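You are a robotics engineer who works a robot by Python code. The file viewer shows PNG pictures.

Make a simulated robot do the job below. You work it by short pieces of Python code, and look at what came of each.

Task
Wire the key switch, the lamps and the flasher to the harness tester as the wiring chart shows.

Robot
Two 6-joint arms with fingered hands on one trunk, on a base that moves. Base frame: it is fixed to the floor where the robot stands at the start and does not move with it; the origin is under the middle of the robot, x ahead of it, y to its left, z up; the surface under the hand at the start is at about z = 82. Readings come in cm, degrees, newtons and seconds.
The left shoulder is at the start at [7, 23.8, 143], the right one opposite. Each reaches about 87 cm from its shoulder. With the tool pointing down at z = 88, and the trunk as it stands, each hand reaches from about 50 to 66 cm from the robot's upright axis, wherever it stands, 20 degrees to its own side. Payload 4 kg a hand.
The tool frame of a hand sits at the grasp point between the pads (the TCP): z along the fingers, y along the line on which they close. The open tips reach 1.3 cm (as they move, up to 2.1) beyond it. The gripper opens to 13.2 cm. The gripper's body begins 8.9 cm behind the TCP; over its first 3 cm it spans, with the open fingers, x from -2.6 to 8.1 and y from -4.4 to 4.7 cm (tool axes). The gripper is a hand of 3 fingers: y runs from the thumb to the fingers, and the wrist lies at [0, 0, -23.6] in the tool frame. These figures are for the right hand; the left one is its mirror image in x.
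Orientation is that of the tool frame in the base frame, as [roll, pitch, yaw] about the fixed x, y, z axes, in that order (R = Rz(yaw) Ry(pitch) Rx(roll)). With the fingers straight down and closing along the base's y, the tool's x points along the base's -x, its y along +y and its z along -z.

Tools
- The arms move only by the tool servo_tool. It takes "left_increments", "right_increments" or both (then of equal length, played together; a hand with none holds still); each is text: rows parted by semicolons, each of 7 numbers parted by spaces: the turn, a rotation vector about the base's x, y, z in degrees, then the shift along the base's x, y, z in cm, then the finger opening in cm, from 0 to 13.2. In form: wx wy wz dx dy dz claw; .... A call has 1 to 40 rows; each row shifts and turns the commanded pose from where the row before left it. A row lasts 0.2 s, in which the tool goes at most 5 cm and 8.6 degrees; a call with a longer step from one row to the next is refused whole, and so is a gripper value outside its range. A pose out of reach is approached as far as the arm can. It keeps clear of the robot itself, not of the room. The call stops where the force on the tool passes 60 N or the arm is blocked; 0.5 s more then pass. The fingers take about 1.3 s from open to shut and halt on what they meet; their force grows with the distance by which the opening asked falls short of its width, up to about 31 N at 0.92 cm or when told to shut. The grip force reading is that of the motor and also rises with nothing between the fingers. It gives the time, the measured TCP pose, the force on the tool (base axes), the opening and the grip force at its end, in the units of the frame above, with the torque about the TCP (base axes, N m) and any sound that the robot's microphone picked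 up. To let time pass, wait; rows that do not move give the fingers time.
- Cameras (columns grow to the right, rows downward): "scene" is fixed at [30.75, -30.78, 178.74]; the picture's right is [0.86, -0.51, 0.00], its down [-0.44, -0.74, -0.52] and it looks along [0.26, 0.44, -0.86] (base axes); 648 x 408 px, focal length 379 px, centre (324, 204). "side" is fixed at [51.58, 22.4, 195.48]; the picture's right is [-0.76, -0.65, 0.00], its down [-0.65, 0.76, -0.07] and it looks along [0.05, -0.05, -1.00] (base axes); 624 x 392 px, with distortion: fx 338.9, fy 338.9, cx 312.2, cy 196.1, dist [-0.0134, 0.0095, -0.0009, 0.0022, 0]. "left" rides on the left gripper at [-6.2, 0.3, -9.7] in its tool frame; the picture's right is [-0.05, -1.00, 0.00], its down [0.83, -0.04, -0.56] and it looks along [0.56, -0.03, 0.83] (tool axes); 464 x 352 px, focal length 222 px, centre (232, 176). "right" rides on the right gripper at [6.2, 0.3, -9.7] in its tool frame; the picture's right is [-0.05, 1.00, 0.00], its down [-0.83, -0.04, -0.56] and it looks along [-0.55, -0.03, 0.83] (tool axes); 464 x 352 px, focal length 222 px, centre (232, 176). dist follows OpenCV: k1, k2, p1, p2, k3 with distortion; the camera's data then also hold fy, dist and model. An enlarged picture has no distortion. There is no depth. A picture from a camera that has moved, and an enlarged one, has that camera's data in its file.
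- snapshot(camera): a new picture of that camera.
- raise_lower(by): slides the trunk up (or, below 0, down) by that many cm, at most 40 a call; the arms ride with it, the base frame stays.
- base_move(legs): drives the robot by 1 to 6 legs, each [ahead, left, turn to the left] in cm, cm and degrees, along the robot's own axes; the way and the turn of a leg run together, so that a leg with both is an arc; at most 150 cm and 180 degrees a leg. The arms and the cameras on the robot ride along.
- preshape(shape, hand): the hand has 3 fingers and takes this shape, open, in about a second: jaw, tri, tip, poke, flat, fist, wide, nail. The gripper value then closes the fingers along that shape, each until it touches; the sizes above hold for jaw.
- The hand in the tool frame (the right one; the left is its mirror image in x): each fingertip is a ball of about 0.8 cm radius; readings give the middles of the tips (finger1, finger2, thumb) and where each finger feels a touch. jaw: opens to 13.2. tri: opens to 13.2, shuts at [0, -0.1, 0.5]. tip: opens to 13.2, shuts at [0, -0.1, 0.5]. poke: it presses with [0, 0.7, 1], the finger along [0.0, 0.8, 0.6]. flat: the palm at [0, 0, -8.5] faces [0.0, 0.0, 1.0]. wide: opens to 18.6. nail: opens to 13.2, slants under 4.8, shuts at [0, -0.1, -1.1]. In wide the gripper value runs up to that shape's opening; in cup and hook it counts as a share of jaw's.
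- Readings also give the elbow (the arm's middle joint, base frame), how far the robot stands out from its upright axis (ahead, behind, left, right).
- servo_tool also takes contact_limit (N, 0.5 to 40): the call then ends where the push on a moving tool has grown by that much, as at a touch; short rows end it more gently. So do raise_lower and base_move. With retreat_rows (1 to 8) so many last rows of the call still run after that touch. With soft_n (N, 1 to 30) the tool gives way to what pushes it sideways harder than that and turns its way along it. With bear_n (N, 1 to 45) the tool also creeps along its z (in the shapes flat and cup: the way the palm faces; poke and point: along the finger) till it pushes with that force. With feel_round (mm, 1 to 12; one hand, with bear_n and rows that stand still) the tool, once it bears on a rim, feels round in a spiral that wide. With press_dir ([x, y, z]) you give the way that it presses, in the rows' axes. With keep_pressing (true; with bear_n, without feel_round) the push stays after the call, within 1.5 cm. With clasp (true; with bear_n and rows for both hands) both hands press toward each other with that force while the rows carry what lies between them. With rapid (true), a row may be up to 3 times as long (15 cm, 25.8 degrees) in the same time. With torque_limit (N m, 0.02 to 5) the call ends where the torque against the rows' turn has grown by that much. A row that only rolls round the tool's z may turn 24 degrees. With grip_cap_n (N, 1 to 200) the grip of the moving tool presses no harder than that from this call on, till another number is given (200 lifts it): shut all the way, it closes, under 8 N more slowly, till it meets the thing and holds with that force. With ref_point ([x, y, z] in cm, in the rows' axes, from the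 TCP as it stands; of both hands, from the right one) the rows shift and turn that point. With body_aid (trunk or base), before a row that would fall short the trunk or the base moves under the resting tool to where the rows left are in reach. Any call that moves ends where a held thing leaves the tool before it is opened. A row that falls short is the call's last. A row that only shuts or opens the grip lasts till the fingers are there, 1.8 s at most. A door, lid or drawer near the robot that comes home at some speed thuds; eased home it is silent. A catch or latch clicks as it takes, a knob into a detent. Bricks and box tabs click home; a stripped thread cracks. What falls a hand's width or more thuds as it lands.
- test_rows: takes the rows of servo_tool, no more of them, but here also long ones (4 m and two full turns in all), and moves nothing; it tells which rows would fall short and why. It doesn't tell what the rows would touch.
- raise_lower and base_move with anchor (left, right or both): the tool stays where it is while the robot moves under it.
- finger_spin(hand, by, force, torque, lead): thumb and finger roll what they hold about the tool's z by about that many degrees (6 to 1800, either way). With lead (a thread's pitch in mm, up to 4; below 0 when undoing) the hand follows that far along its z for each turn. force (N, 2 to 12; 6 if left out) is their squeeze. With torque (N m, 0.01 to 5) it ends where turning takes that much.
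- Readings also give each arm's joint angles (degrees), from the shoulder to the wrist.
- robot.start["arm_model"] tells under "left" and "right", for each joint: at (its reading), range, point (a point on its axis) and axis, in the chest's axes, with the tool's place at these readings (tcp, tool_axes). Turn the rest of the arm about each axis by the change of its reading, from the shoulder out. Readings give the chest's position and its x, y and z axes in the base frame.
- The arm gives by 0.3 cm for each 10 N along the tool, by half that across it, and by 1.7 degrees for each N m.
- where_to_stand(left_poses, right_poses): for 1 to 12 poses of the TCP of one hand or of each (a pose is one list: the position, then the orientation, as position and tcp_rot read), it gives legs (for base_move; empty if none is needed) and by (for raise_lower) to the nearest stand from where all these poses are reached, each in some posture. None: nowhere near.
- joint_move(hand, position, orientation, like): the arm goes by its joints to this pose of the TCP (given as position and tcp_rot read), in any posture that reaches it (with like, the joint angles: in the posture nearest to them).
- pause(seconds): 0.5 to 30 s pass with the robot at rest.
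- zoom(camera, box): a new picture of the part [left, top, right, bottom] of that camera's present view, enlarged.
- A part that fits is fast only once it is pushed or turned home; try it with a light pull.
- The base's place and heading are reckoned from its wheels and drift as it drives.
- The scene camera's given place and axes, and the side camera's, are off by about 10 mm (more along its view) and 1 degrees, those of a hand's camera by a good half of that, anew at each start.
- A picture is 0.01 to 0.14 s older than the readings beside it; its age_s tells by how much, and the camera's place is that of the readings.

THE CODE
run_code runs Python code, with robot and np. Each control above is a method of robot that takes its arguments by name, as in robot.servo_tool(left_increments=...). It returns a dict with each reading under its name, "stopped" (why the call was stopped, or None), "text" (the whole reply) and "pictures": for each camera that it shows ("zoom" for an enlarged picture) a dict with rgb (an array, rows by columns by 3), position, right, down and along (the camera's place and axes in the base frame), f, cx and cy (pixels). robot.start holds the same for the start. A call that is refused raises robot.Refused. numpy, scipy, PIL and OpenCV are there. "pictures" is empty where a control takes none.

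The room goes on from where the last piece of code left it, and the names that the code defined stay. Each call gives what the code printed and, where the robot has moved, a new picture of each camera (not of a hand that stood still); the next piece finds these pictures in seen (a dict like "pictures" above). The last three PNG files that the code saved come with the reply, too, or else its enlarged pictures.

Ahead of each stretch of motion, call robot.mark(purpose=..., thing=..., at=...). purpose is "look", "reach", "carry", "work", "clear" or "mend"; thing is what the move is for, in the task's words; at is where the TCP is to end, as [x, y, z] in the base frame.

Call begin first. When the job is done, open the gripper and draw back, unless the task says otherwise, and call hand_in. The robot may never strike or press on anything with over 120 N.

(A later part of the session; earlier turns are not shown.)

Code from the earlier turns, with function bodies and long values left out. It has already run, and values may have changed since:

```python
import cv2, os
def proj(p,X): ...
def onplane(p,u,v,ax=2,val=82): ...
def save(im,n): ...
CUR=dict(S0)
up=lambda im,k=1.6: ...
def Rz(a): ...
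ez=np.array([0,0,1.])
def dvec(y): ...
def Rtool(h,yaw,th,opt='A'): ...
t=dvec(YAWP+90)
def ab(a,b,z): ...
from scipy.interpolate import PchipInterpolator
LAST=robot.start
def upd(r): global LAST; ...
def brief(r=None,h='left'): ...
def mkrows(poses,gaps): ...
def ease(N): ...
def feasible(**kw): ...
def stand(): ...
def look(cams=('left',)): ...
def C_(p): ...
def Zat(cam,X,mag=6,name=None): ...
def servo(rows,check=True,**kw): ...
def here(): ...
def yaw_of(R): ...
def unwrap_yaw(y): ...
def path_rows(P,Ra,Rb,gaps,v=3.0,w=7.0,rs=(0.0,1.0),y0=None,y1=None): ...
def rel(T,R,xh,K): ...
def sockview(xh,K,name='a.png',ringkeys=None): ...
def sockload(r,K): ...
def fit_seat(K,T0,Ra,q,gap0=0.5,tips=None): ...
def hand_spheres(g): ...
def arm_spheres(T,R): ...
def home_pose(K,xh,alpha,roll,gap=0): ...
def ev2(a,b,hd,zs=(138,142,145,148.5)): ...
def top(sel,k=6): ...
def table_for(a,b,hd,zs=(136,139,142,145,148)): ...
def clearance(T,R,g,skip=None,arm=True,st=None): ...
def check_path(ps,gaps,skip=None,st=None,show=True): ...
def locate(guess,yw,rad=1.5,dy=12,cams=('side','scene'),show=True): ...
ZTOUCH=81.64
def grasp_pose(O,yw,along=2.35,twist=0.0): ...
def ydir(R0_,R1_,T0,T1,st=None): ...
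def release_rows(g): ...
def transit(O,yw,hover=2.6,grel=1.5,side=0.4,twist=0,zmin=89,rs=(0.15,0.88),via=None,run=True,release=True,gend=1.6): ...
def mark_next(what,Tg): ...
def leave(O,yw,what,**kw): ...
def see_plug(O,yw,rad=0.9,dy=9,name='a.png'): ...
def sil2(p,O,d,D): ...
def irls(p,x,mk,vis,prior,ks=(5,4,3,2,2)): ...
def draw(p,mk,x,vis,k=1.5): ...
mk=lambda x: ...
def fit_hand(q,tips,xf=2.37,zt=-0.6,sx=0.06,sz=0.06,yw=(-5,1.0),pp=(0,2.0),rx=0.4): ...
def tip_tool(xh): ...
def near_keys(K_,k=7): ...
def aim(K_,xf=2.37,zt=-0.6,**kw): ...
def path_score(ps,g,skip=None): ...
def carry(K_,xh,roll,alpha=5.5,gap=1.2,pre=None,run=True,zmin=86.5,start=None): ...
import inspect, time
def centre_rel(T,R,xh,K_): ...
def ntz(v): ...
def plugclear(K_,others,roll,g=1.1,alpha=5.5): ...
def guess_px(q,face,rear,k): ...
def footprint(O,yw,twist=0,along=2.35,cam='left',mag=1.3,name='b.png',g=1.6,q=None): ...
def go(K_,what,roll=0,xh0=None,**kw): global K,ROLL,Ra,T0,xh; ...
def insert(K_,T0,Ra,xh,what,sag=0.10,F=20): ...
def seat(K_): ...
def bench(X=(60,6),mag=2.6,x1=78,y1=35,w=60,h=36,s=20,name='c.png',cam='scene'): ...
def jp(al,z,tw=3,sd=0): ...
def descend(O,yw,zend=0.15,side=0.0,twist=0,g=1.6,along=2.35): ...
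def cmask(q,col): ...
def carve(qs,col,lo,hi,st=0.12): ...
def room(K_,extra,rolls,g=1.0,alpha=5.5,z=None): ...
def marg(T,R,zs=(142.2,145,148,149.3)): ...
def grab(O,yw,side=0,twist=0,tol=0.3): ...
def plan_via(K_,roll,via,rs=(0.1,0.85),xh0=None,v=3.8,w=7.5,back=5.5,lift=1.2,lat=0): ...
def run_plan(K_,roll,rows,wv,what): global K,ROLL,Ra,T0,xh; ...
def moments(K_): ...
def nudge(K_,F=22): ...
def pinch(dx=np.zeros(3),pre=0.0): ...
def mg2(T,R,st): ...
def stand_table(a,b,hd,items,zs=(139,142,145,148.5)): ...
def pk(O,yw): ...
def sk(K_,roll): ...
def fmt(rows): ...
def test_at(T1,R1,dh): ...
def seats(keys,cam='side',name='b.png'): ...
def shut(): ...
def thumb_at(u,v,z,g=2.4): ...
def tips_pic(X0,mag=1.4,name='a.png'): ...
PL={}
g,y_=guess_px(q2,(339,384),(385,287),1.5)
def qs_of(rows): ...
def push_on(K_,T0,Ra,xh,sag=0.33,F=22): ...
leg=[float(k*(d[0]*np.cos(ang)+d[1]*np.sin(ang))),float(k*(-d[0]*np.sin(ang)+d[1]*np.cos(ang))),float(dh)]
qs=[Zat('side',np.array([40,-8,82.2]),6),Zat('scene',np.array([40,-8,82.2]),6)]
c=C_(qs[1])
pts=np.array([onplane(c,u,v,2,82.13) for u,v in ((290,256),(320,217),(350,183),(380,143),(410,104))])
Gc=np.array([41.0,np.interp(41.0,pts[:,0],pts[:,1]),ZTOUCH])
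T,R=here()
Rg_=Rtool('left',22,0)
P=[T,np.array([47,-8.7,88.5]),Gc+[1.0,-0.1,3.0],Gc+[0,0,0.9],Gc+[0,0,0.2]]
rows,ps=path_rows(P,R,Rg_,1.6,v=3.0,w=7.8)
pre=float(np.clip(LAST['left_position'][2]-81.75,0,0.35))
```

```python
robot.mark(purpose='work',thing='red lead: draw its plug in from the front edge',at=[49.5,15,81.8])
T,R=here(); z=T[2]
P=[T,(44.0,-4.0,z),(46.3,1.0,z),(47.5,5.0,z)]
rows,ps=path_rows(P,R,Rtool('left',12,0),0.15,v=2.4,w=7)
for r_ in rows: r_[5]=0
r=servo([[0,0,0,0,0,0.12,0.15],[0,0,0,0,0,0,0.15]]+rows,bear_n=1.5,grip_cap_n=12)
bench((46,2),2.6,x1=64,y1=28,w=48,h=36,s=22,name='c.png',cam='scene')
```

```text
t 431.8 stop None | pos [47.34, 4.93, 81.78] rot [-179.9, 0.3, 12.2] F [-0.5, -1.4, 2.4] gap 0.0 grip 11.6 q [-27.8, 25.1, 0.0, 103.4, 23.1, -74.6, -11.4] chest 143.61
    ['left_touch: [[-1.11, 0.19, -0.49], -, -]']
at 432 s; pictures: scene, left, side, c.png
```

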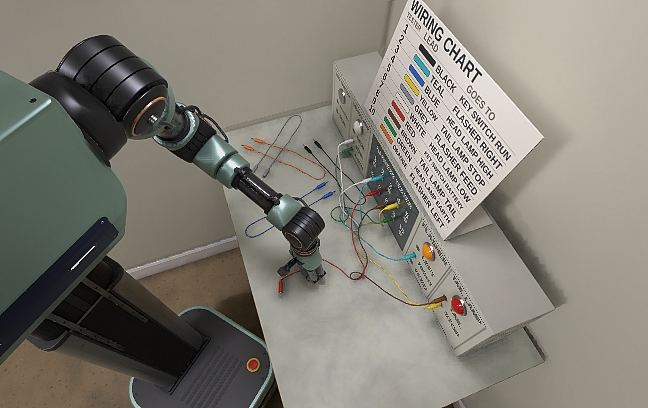

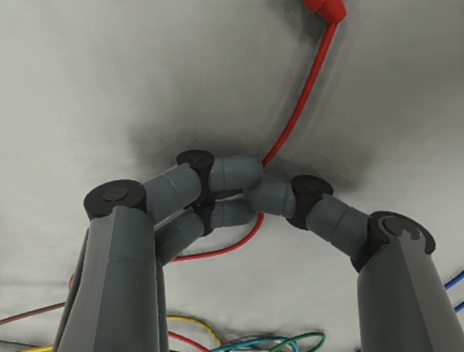

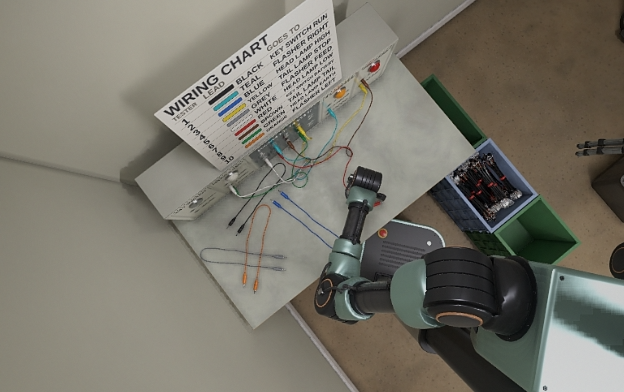

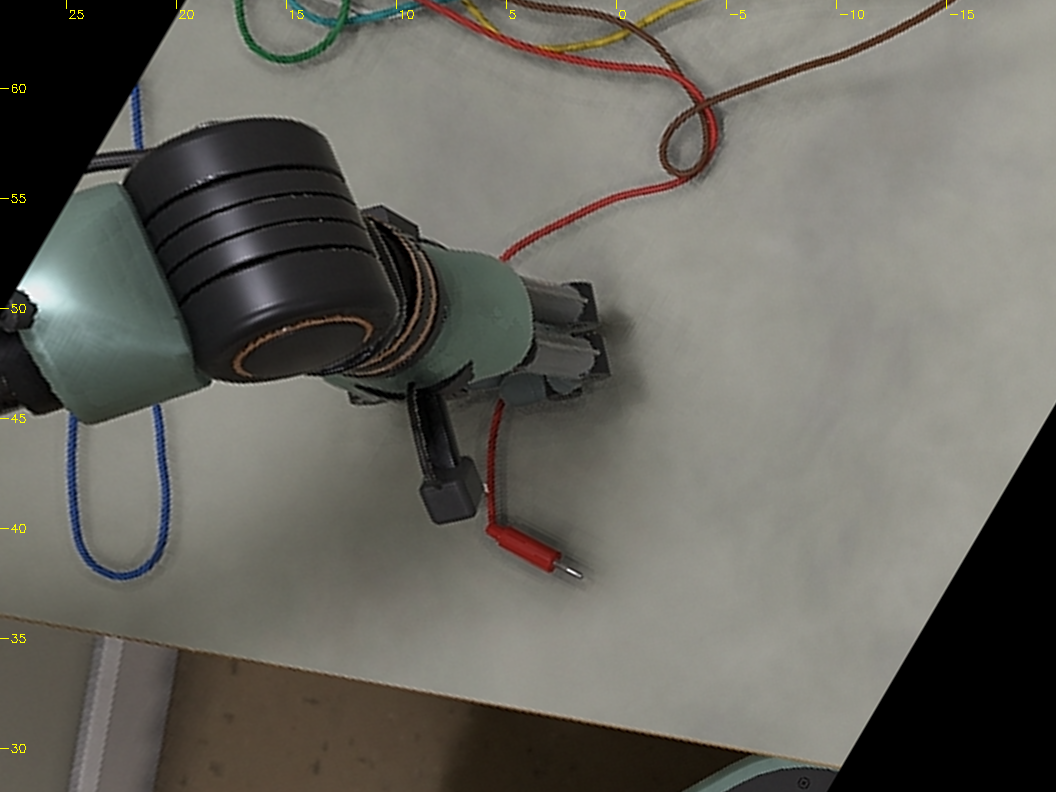

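```python
T,R=here(); y0=yaw_of(R); tail=np.array([40.1,5.8]); L=np.linalg.norm(T[:2]-tail); off=np.degrees(np.arctan2(*(tail-T[:2])[::-1]))-y0; print(L,off,y0)
TP=np.array([tail,(43.2,6.2),(45.8,7.8),(46.8,10.5),(46.9,13.0)]); dd=np.r_[0,np.cumsum(np.linalg.norm(np.diff(TP,axis=0),axis=1))]; f=PchipInterpolator(dd/dd[-1],TP)
us=ease(10); ps=[]
for u in us:
    ya=y0+(52-y0)*u; p=f(u)-L*dvec(ya+off)[:2]; ps.append((np.r_[p,T[2]],Rz(ya-y0)@R))
rows=mkrows(ps,[0.0]*(len(ps)-1)); rows[0][5]+=0.15; rows[1][5]+=0.1
print(np.array([p[0] for p in ps]).round(1)); check_path(ps,[0.2]*len(rows))
r=servo(rows); time.sleep(0.4)
bench((50,8),2.6,x1=68,y1=30,w=44,h=36,s=22,name='c.png',cam='scene')
```

```text
7.3520613414040685 161.44657719723946 12.32790442437565
[[47.4  5.  81.7]
 [47.7  5.1 81.7]
 [48.7  5.6 81.7]
 [50.2  6.5 81.7]
 [51.6  7.7 81.7]
 [52.7  9.3 81.7]
 [53.3 11.1 81.7]
 [53.5 13.3 81.7]
 [53.3 15.4 81.7]
 [53.1 16.6 81.7]
 [53.  17.1 81.7]]
   path 10 rows {'panel': 14.3, 'chart': 15.2, 'wall': 16.3, 'table': 0.1, 'lamp': 18.8, 'plugs': 11.3, 'ik': 22.3, 'jump': 6}
t 434.1 stop None | pos [52.91, 17.22, 82.02] rot [-179.8, 0.1, 51.7] F [0.4, 0.3, 0.6] gap 0.0 grip 11.9 q [-45.2, 49.7, 0.0, 99.9, 43.6, -51.7, 31.8] chest 143.55
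at 435 s; pictures: scene, left, side, c.png
```

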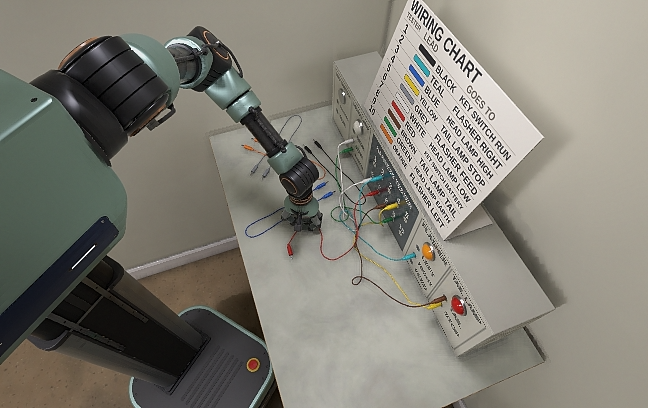

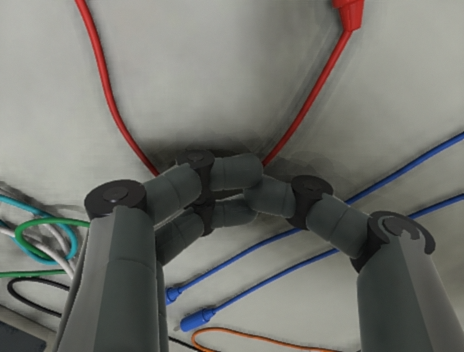

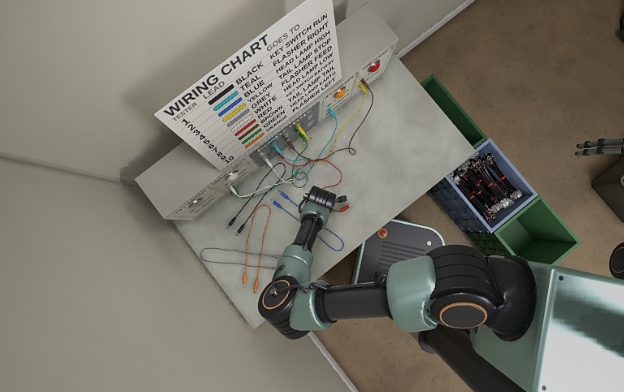

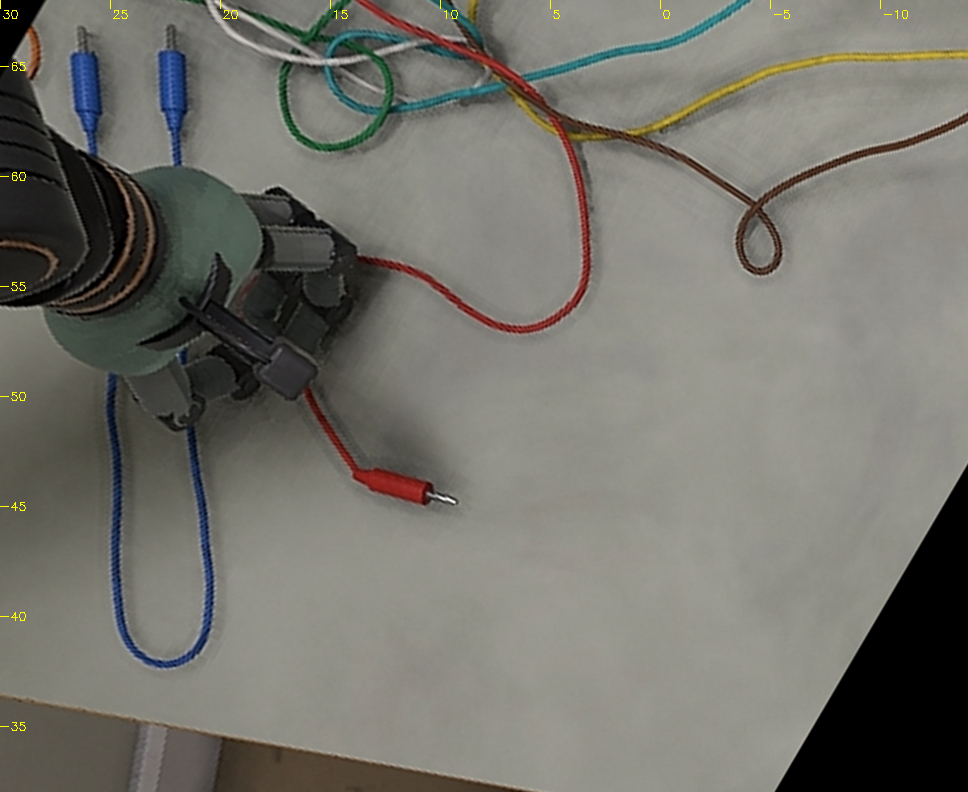

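```python
T,R=here()
P=[T,T+[0,0,1.2],T+[1.0,0.2,3.2],T+[3.0,0.3,5.2]]
rows,ps=path_rows(P,R,Rtool('left',72,0),lambda u:2.0 if u<0.5 else 1.6,v=2.6,w=7.8,rs=(0.35,1.0))
rows=[[0,0,0,0,0,0,1.0],[0,0,0,0,0,0,2.0]]+rows
robot.mark(purpose='clear',thing='red lead cord',at=[round(float(v),1) for v in ps[-1][0]])
r=servo(rows)
robot.mark(purpose='reach',thing='black lead plug',at=[67.6,39.2,81.6])
r=upd(robot.base_move(legs=[leg])); brief(r); print(r['robot x, y, heading'],r['stopped'])
bench((55,25),2.0,x1=82,y1=58,w=60,h=48,s=18,name='c.png',cam='side')
```

```text
t 438.3 stop None | pos [55.87, 17.21, 87.15] rot [180.0, 0.0, 72.1] F [-0.4, -0.6, 0.3] gap 1.58 grip 0.0 q [-57.6, 73.7, 0.0, 106.0, 53.7, -39.6, 67.3] chest 143.55
t 440.3 stop None | pos [52.55, 40.78, 87.15] rot [-180.0, 0.0, 90.0] F [0.1, 0.4, -0.3] gap 1.57 grip 0.1 q [-57.5, 73.6, 0.0, 106.0, 53.7, -39.7, 67.1] chest 143.59
[4.8, 17.47, -42.5] None
at 440 s; pictures: scene, right, left, side, c.png
```

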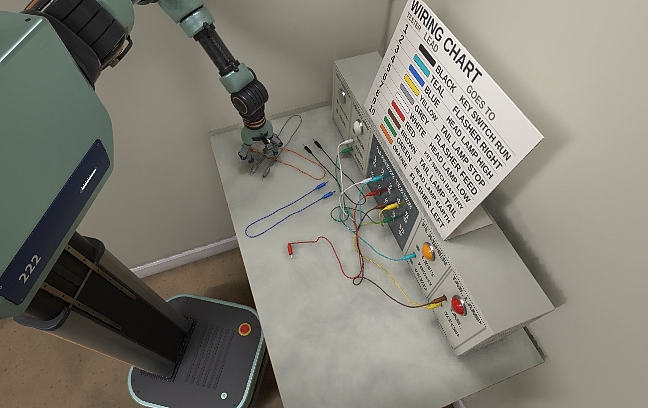

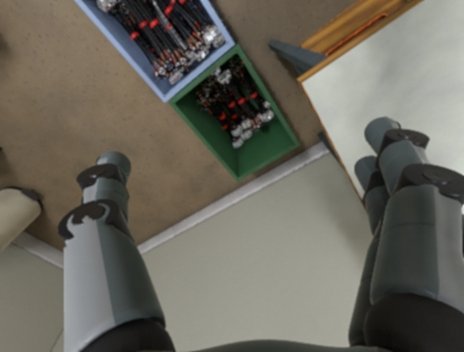

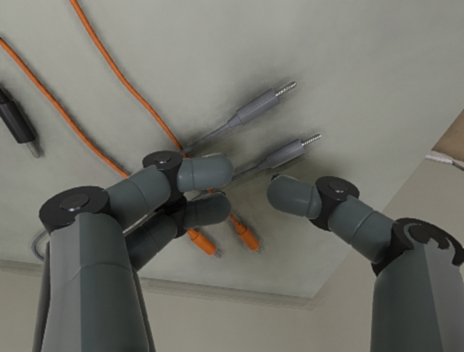

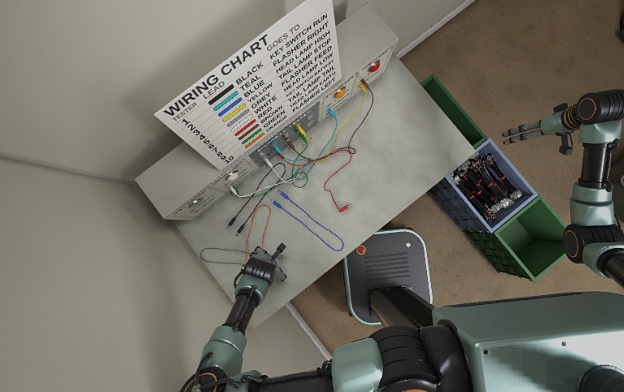

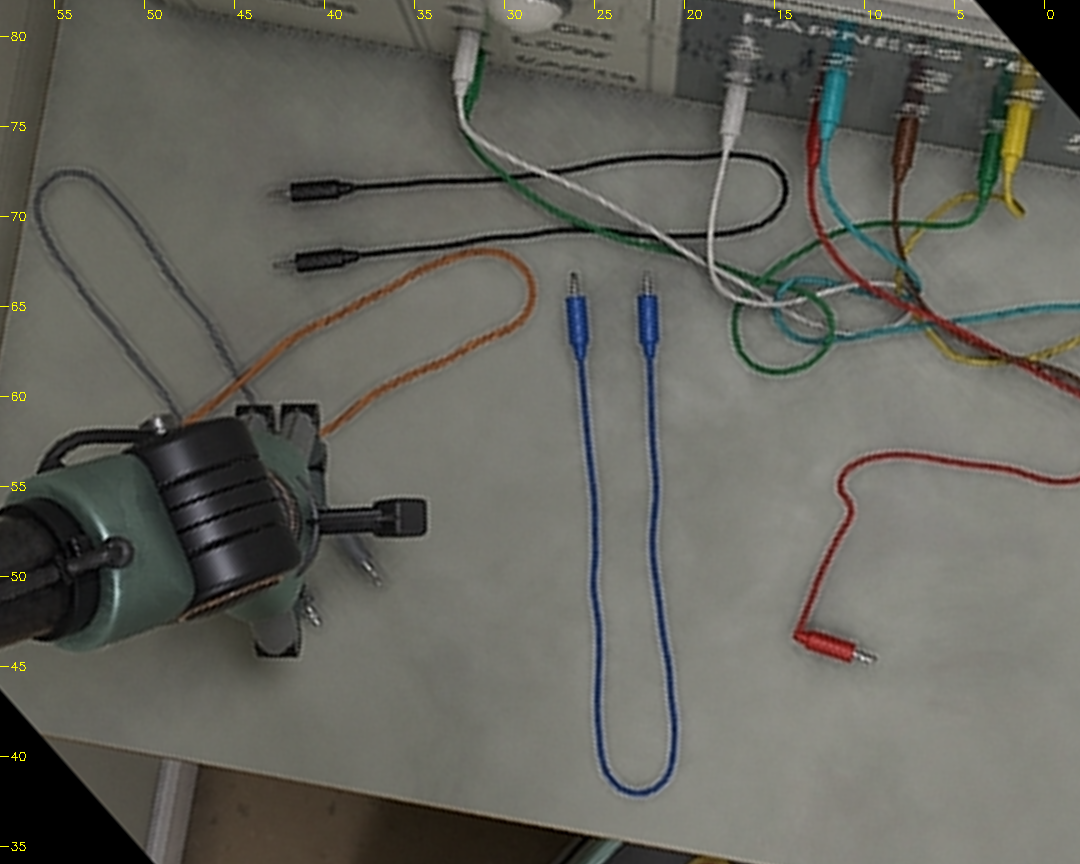

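```python
print(LAST['left_elbow'], np.array(LAST['left_elbow'])@t, LAST['stands out'], stand())
print({k:round(float(v),1) for k,v in clearance(*here(),1.6).items()})
print(LAST['text'][-400:])
look(('side','scene')); save(up(CUR['side']['rgb'],2),'a.png')
O,yw=PL['black1']
rows,Tg=transit(O,yw,hover=2.3,grel=1.6,side=0.4,via=[(60,39.8,86.3)],run=False,release=False); print(feasible(left_increments=fmt(rows))[0]); qs_of(rows)
```

```text
[42.67, 56.91, 136.62] 63.608390635587206 [52.7, 26.3, 61.6, 39.8] [5.36, 17.61, 143.59, -42.5]
{'panel': 20.3, 'chart': 22.8, 'wall': -2.3, 'table': 5.4, 'lamp': 20.6, 'plugs': 16.9, 'ik': 10.5}
0.48], [-1.26, 7.44, 0.54], [-0.03, -7.49, 0.36]]
right_joint angles: [15.8, 13.8, 0.0, 96.1, 14.3, -111.8, -88.4]
right_elbow: [-2.41, -17.83, 114.54]
trunk travel left (down, up): [-88.2, 5.8]
robot x, y, heading: [4.8, 17.47, -42.5]
stands out: [52.7, 26.3, 61.6, 39.8]
chest position: [5.36, 17.61, 143.59]
chest axes: [[0.7362, -0.6768, -0.001], [0.6768, 0.7362, -0.0011], [0.0015, 0.0001, 1.0]]
   path 7 rows {'panel': 5.6, 'chart': 8.5, 'wall': -2.3, 'table': 2.3, 'lamp': 7.4, 'plugs': 5.5, 'ik': 12.2, 'jump': 9}
True
[53.2 40.6 87.1] [-54.  71.   0. 104.  56. -43.  62.]
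[55.4 40.3 86.9] [-48.  68.   0. 100.  58. -47.  56.]
[58.5 40.  86.5] [-39.  63.   0.  95.  60. -53.  50.]
[61.5 39.6 86. ] [-31.  58.   0.  88.  59. -58.  45.]
[64.5 39.4 85.1] [-22.  53.   0.  80.  57. -63.  40.]
[66.5 39.2 84.2] [-15.  50.   0.  73.  55. -65.  35.]
[67.2 39.1 83.9] [-13.  49.   0.  71.  54. -65.  34.]
at 440 s; pictures: scene, side, a.png
```

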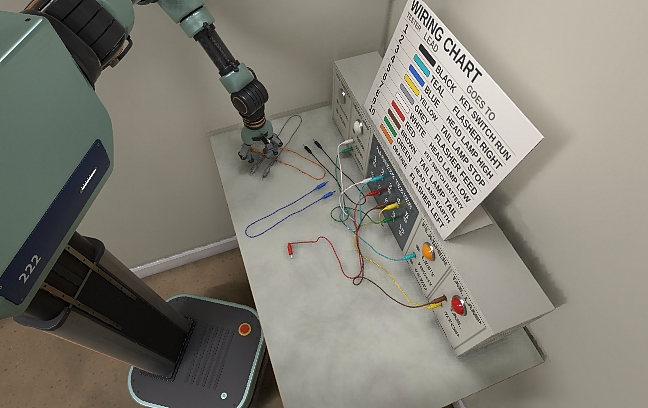

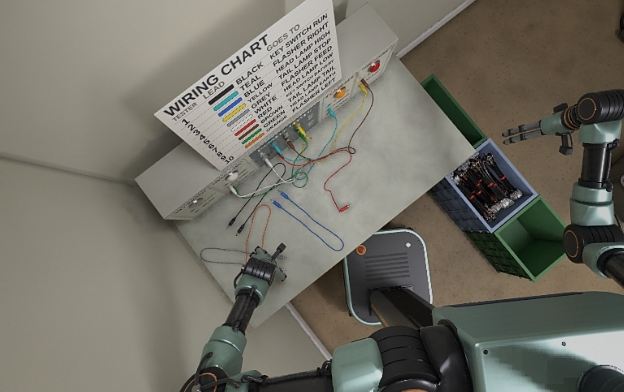

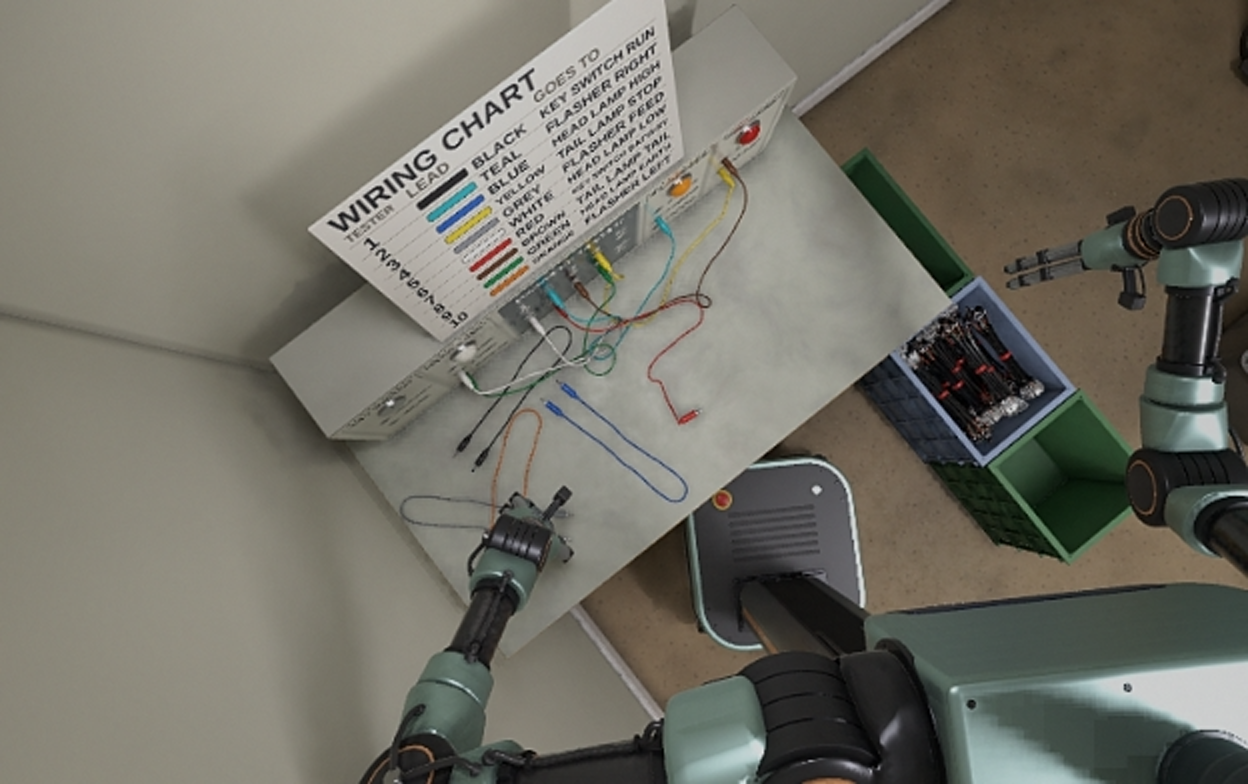

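```python
q=Zat('side',np.array([30,66,0.]),5); save(up(q['rgb'],1.6),'a.png')
q2=Zat('scene',np.array([25,68,0.]),4); save(up(q2['rgb'],1.6),'b.png')
for c,qq in (('side',q),('scene',q2)):
    im=up(qq['rgb'],1.6).copy()
    for b_,col in ((68.6,(255,0,0)),(72,(0,255,0)),(76,(0,0,255))):
        p=[proj(C_(qq),ab(a_,b_,0))*1.6 for a_ in (-10,60)]; cv2.line(im,tuple(p[0].astype(int)),tuple(p[1].astype(int)),col,1)
    save(im,'a.png' if c=='side' else 'b.png')
q3=Zat('scene',np.array(LAST['left_elbow']),1.5); save(up(q3['rgb'],1.5),'c.png')
```

```text
at 440 s; pictures: a.png, b.png, c.png
```

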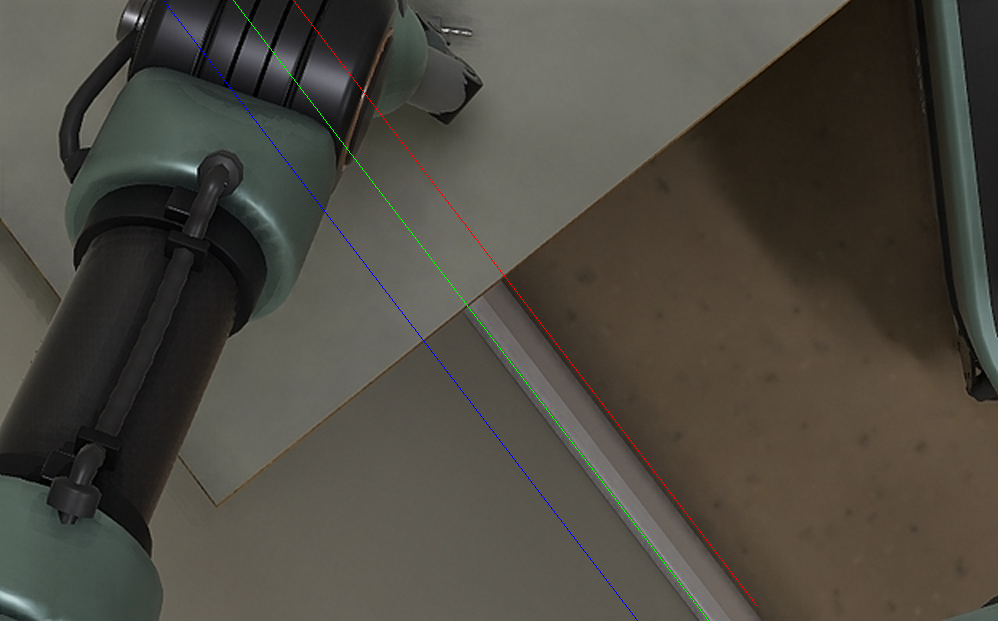

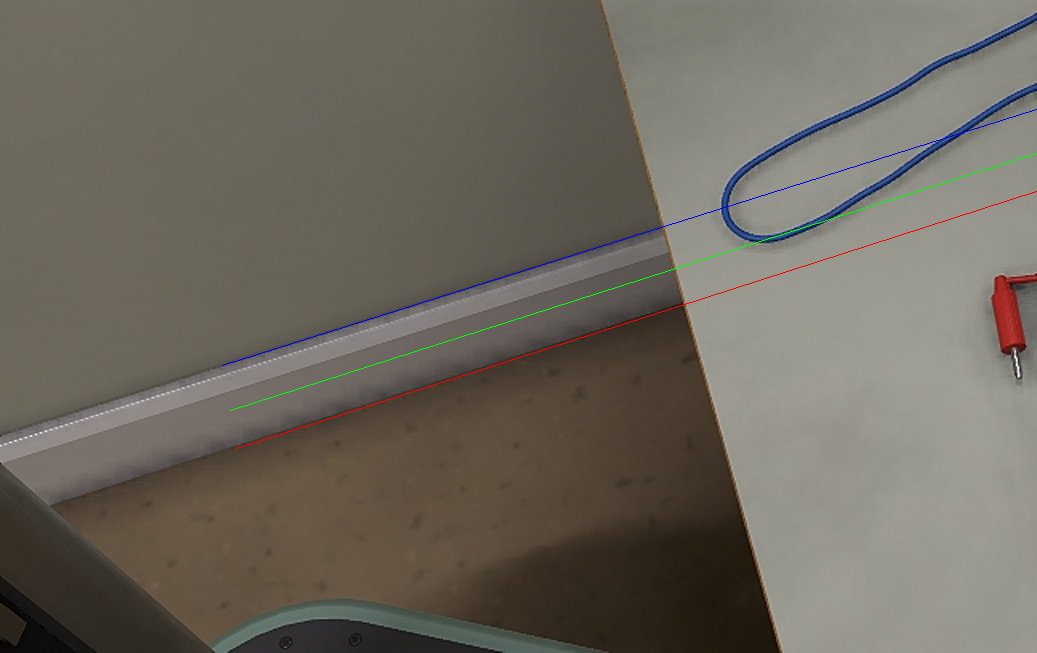

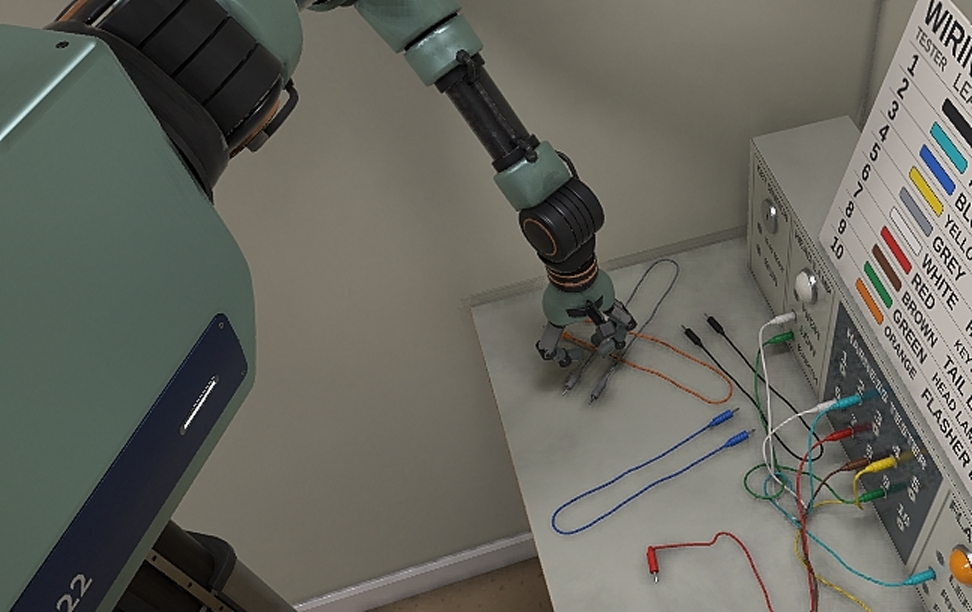

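```python
robot.mark(purpose='reach',thing='black lead plug',at=[round(float(v),1) for v in Tg])
r=servo(rows); time.sleep(0.5); print(np.array(r['left_elbow'])@t)
O,yw=see_plug(O,yw,rad=1.0,dy=9); footprint(O,yw,0)
```

```text
t 442.2 stop None | pos [66.98, 38.95, 83.96] rot [-179.9, 0.0, 96.6] F [0.5, -0.3, 0.6] gap 1.57 grip 0.0 q [-14.4, 49.6, 0.0, 72.3, 54.7, -64.7, 34.5] chest 143.55
56.23852034482413
   seen [67.22 41.21 82.49] 97.6 4.9 0.53 in tool [2.26 0.51 1.37] TCP z cam/read 83.87 83.96
at 442 s; pictures: scene, left, side, a.png, b.png
```

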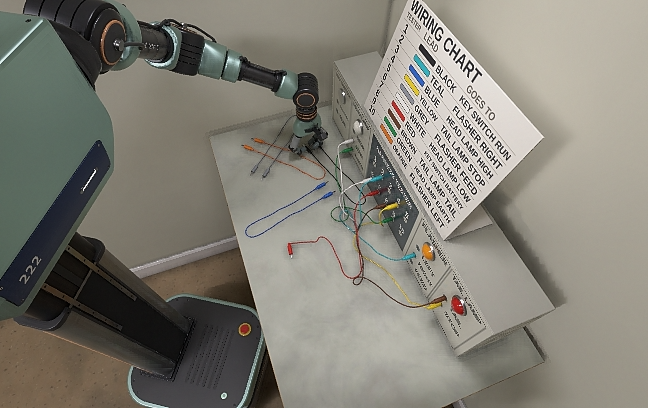

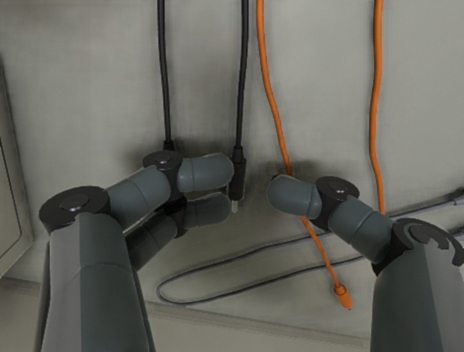

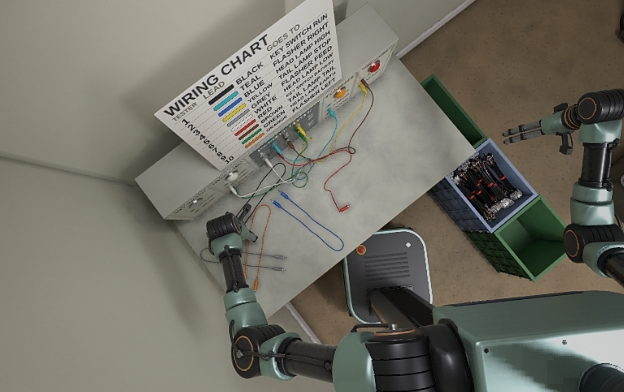

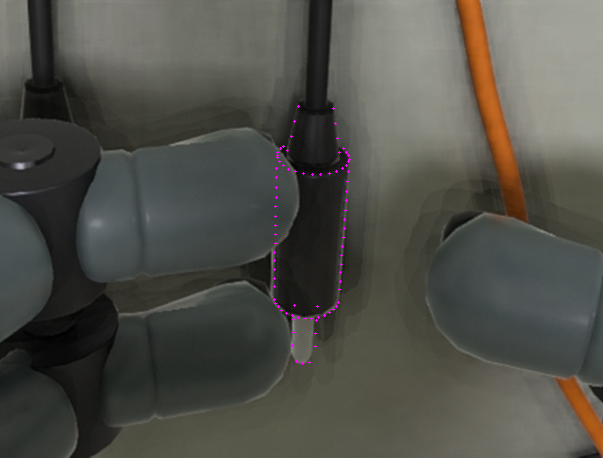

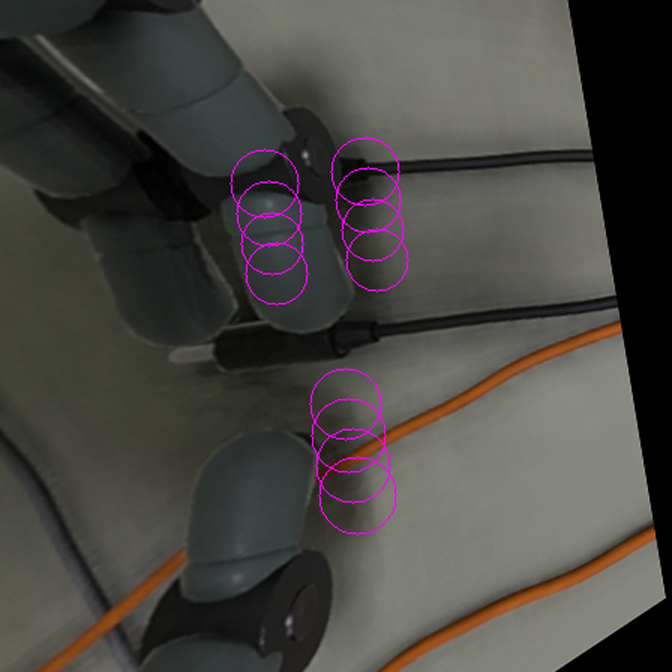

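```python
ok=grab(O,yw,side=0.4); print(ok)
```

```text
t 443.4 stop None | pos [67.68, 38.86, 82.18] rot [179.2, -0.4, 97.6] F [-1.3, 0.3, 6.4] gap 1.6 grip 0.0 q [-10.4, 46.0, 0.0, 66.7, 51.2, -63.6, 32.0] chest 143.55
    ['left_touch: [-, [1.05, 3.81, -0.9], -]']
   seen [67.2  41.29 82.49] 97.0 5.4 0.45 in tool [ 2.42 -0.09 -0.36] TCP z cam/read 82.12 82.18
   OFF [ 0.07 -0.13 -0.37]
False
at 444 s; pictures: scene, left, side, a.png
```

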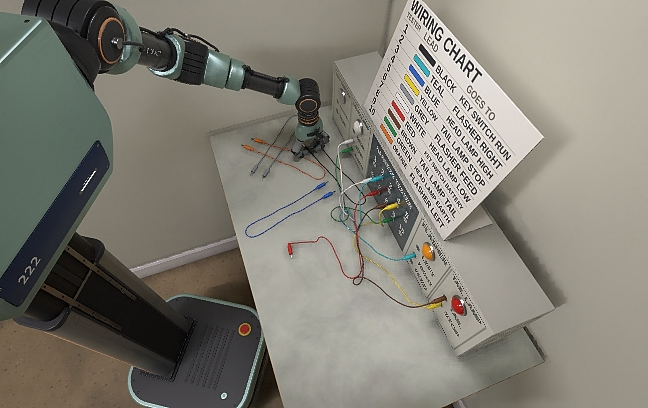

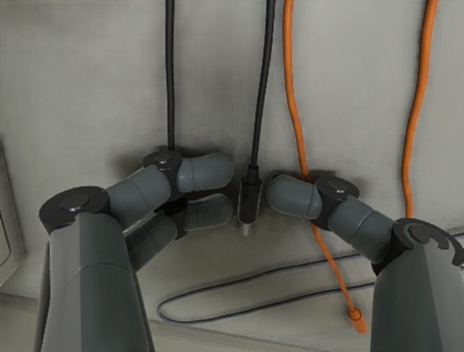

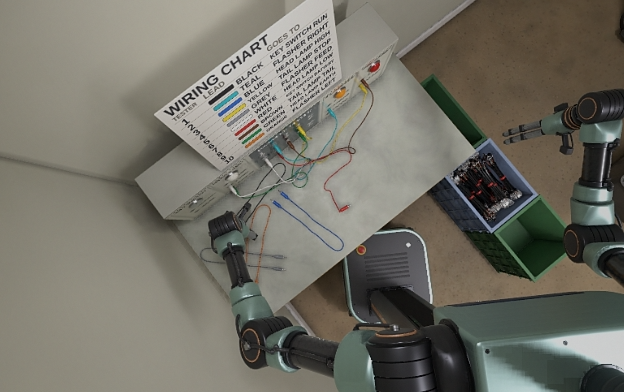

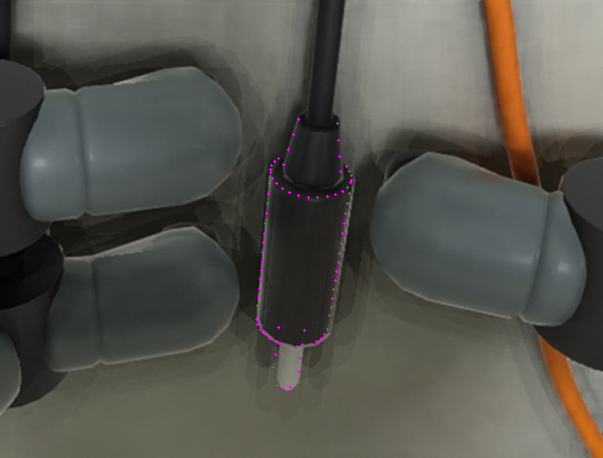

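```python
robot.mark(purpose='mend',thing='black lead plug',at=[round(float(v),1) for v in grasp_pose(O,yw)[0]])
T,R=here(); Tg,Rg_=grasp_pose(O,yw,3.35,-18); Tg[2]=ZTOUCH
zc=LAST['left_position'][2]
d=Tg-T; print(d)
rows=[[0,0,0,0,0,0.55,1.6],[0,0,-7,0.4*d[0],0.4*d[1],0.1,1.6],[0,0,-7,0.4*d[0],0.4*d[1],0,1.6],[0,0,-4,0.2*d[0],0.2*d[1],-0.25,1.6],[0,0,0,0,0,-0.35,1.6],[0,0,0,0,0,0,1.6]]
r=servo(rows)
r=servo([[0,0,0,0,0,0,1.6]]*3,bear_n=2.5)
O,yw=see_plug(O,yw,rad=0.8,dy=12)
```

```text
[ 0.04 -1.02 -0.48]
t 445.1 stop None | pos [67.76, 38.0, 82.07] rot [179.9, -0.3, 79.5] F [-0.3, -0.1, -0.1] gap 1.66 grip 0.1 q [-9.3, 45.2, 0.0, 66.8, 50.4, -64.8, 14.3] chest 143.48
    ['left_touch: [-, [1.67, 3.21, -0.91], -]']
t 446.4 stop None | pos [67.8, 37.97, 82.02] rot [179.7, -0.1, 79.7] F [-0.5, -0.6, 3.2] gap 1.62 grip 0.0 q [-9.2, 45.1, 0.0, 66.6, 50.2, -64.7, 14.3] chest 143.48
    ['left_touch: [-, [1.71, 3.25, -1.08], -]']
   seen [67.32 41.4  82.49] 96.9 4.5 0.55 in tool [ 3.28 -1.08 -0.38] TCP z cam/read 82.11 82.02
at 446 s; pictures: scene, left, side, a.png
```

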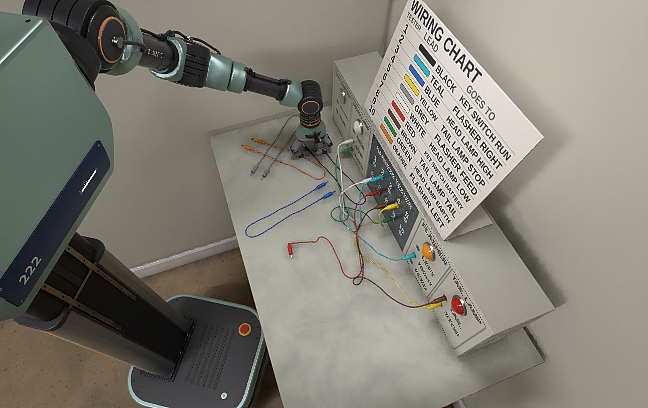

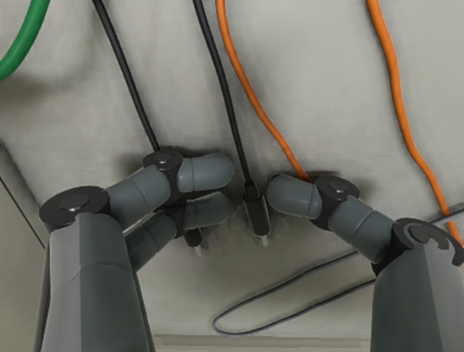

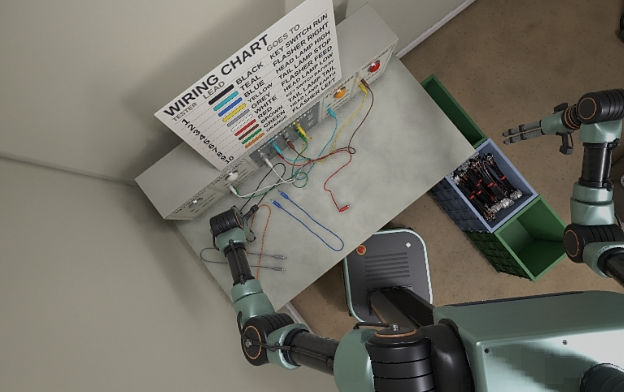

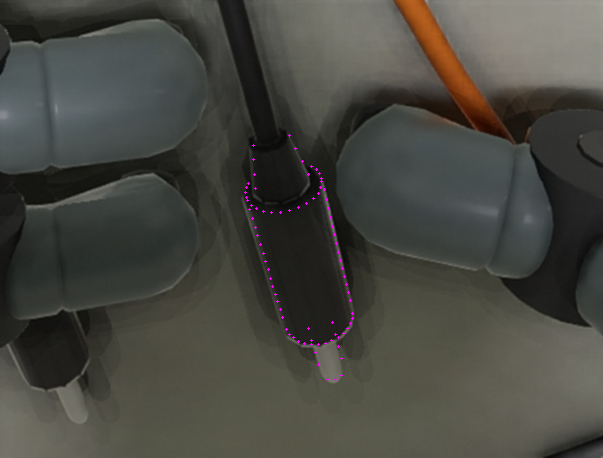

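```python
f=dvec(yw)
r=servo([[0,0,0,*(-0.35*f),1.6],[0,0,0,*(-0.35*f-0.15*ez),1.6],[0,0,0,0,0,-0.12,1.6],[0,0,0,0,0,0,1.6],[0,0,0,0,0,0,1.6]],bear_n=2.5)
O,yw=see_plug(O,yw,rad=0.8,dy=12)
```

```text
t 447.8 stop None | pos [67.73, 37.38, 81.66] rot [179.9, -0.2, 79.6] F [-0.2, 0.2, 2.1] gap 1.73 grip 0.0 q [-8.0, 44.0, 0.0, 65.9, 49.0, -65.2, 14.1] chest 143.48
    ['left_touch: [-, [1.26, 2.54, -0.51], [-0.04, -1.71, -0.3]]']
   seen [67.26 41.31 82.49] 97.3 4.7 0.36 in tool [ 3.78 -1.19 -0.79] TCP z cam/read 81.7 81.66
at 448 s; pictures: scene, left, side, a.png
```

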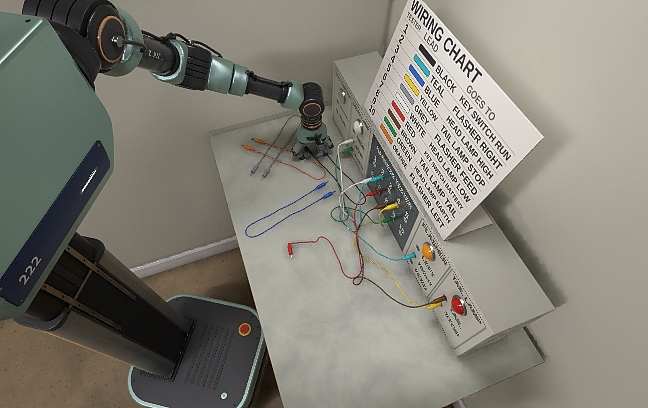

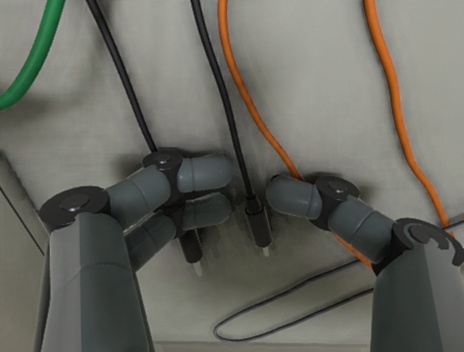

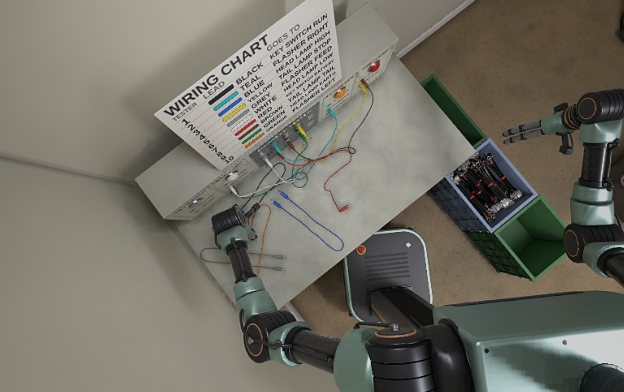

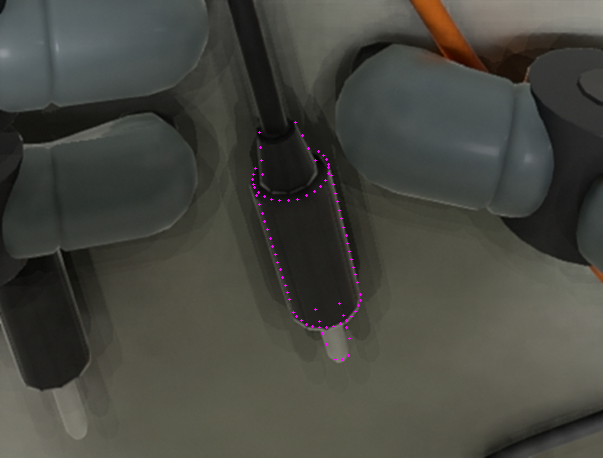

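```python
f=dvec(yw); l=dvec(yw+90)
r=servo([[0,0,0,*(0.4*f+0.05*l),1.6],[0,0,1,*(0.5*f+0.05*l),1.6],[0,0,2,*(0.45*f),1.6],[0,0,1,*(0.27*f),1.6],[0,0,0,0,0,0,1.6]],bear_n=2.5)
O,yw=see_plug(O,yw,rad=0.9,dy=14)
```

```text
t 449.4 stop None | pos [67.57, 38.94, 81.78] rot [179.8, -0.1, 83.7] F [0.7, -0.7, 3.0] gap 1.64 grip 0.0 q [-10.1, 45.6, 0.0, 66.0, 51.4, -63.5, 17.4] chest 143.48
    ['left_touch: [-, [1.15, 2.0, -0.34], [-0.06, -1.76, -0.27]]']
   seen [67.26 41.3  82.49] 97.4 4.7 0.38 in tool [ 2.4  -0.52 -0.81] TCP z cam/read 81.68 81.78
at 449 s; pictures: scene, left, side, a.png
```

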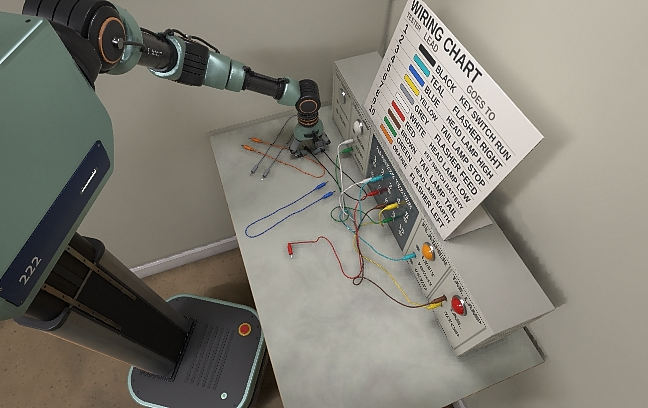

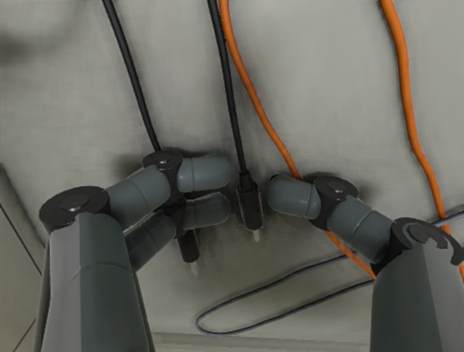

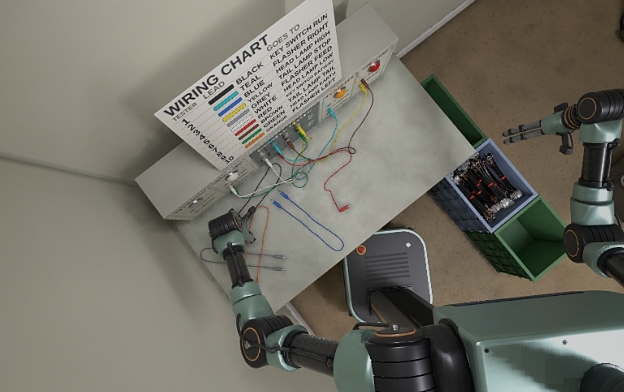

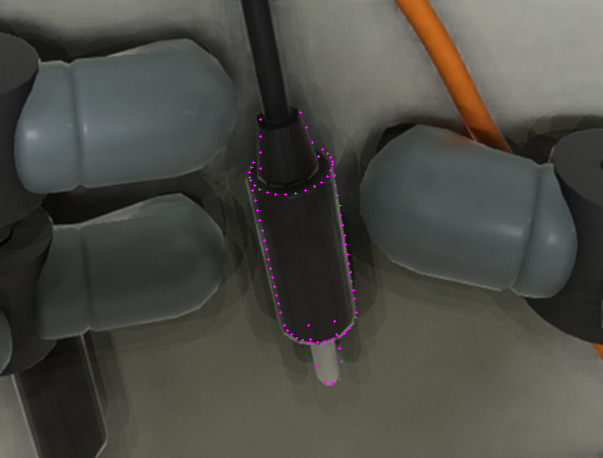

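```python
robot.mark(purpose='reach',thing='black lead plug',at=[67.6,38.9,81.7])
ok=shut(); print(ok)
if ok:
    rows,ps,wv=plan_via('1',0,[(66.5,37,87.3),(64.5,31,91.0),(64.0,25,93.3)],rs=(0.05,0.85),v=3.2,back=6.0,lift=0.3,lat=2)
    print(feasible(left_increments=fmt(rows))[0]); qs_of(rows)
```

```text
t 451.9 stop None | pos [67.52, 38.9, 83.86] rot [179.9, -0.1, 83.7] F [0.4, -0.3, -0.2] gap 0.29 grip 14.4 q [-13.6, 49.3, 0.0, 71.8, 54.1, -64.8, 21.2] chest 143.48
    ['left_touch: [[-0.83, 0.32, -0.63], [0.86, 0.26, -0.61], [0.29, -0.55, -0.69]]']
   tips [[-1.17, 0.89, -1.07], [1.24, 0.91, -0.93], [-0.07, -1.19, -1.24]]
True
   path 18 rows {'panel': 3.2, 'chart': 4.0, 'wall': 3.5, 'table': 2.9, 'lamp': 4.3, 'plugs': 0.2, 'ik': 24.8, 'jump': 9}
True
[67.4 38.7 84.5] [-13.  50.   0.  72.  55. -65.  21.]
[66.9 37.9 86. ] [-16.  52.   0.  77.  56. -66.  23.]
[66.4 36.7 87.6] [-18.  54.   0.  82.  56. -68.  20.]
[65.8 35.4 88.7] [-18.  54.   0.  86.  55. -70.  17.]
[65.3 34.1 89.5] [-18.  54.   0.  89.  53. -72.  12.]
[64.9 32.8 90.1] [-18.  54.   0.  92.  51. -74.   7.]
[64.6 31.6 90.7] [-17.  53.   0.  94.  49. -76.   2.]
[64.4 30.4 91.3] [-16.  51.   0.  96.  48. -78.  -4.]
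[64.3 29.2 91.8] [-15.  50.   0.  97.  46. -80. -10.]
[64.1 27.9 92.3] [-13.  48.   0.  98.  44. -81. -17.]
[64.  26.7 92.8] [-12.  47.   0. 100.  42. -83. -23.]
[64.  25.3 93.2] [-10.  44.   0. 100.  40. -85. -30.]
[64.2 23.8 93.6] [ -8.  42.   0. 101.  38. -87. -38.]
[64.9 22.2 94. ] [ -5.  39.   0.  99.  35. -89. -46.]
[66.1 20.6 94.1] [ -1.  36.   0.  97.  33. -90. -56.]
[68.7 19.1 93.9] [  5.  33.   0.  90.  30. -90. -62.]
[70.4 18.4 93.8] [  9.  32.   0.  85.  29. -90. -65.]
[71.  18.2 93.8] [ 10.  32.   0.  84.  29. -90. -66.]
at 454 s; pictures: scene, left, side, a.png
```

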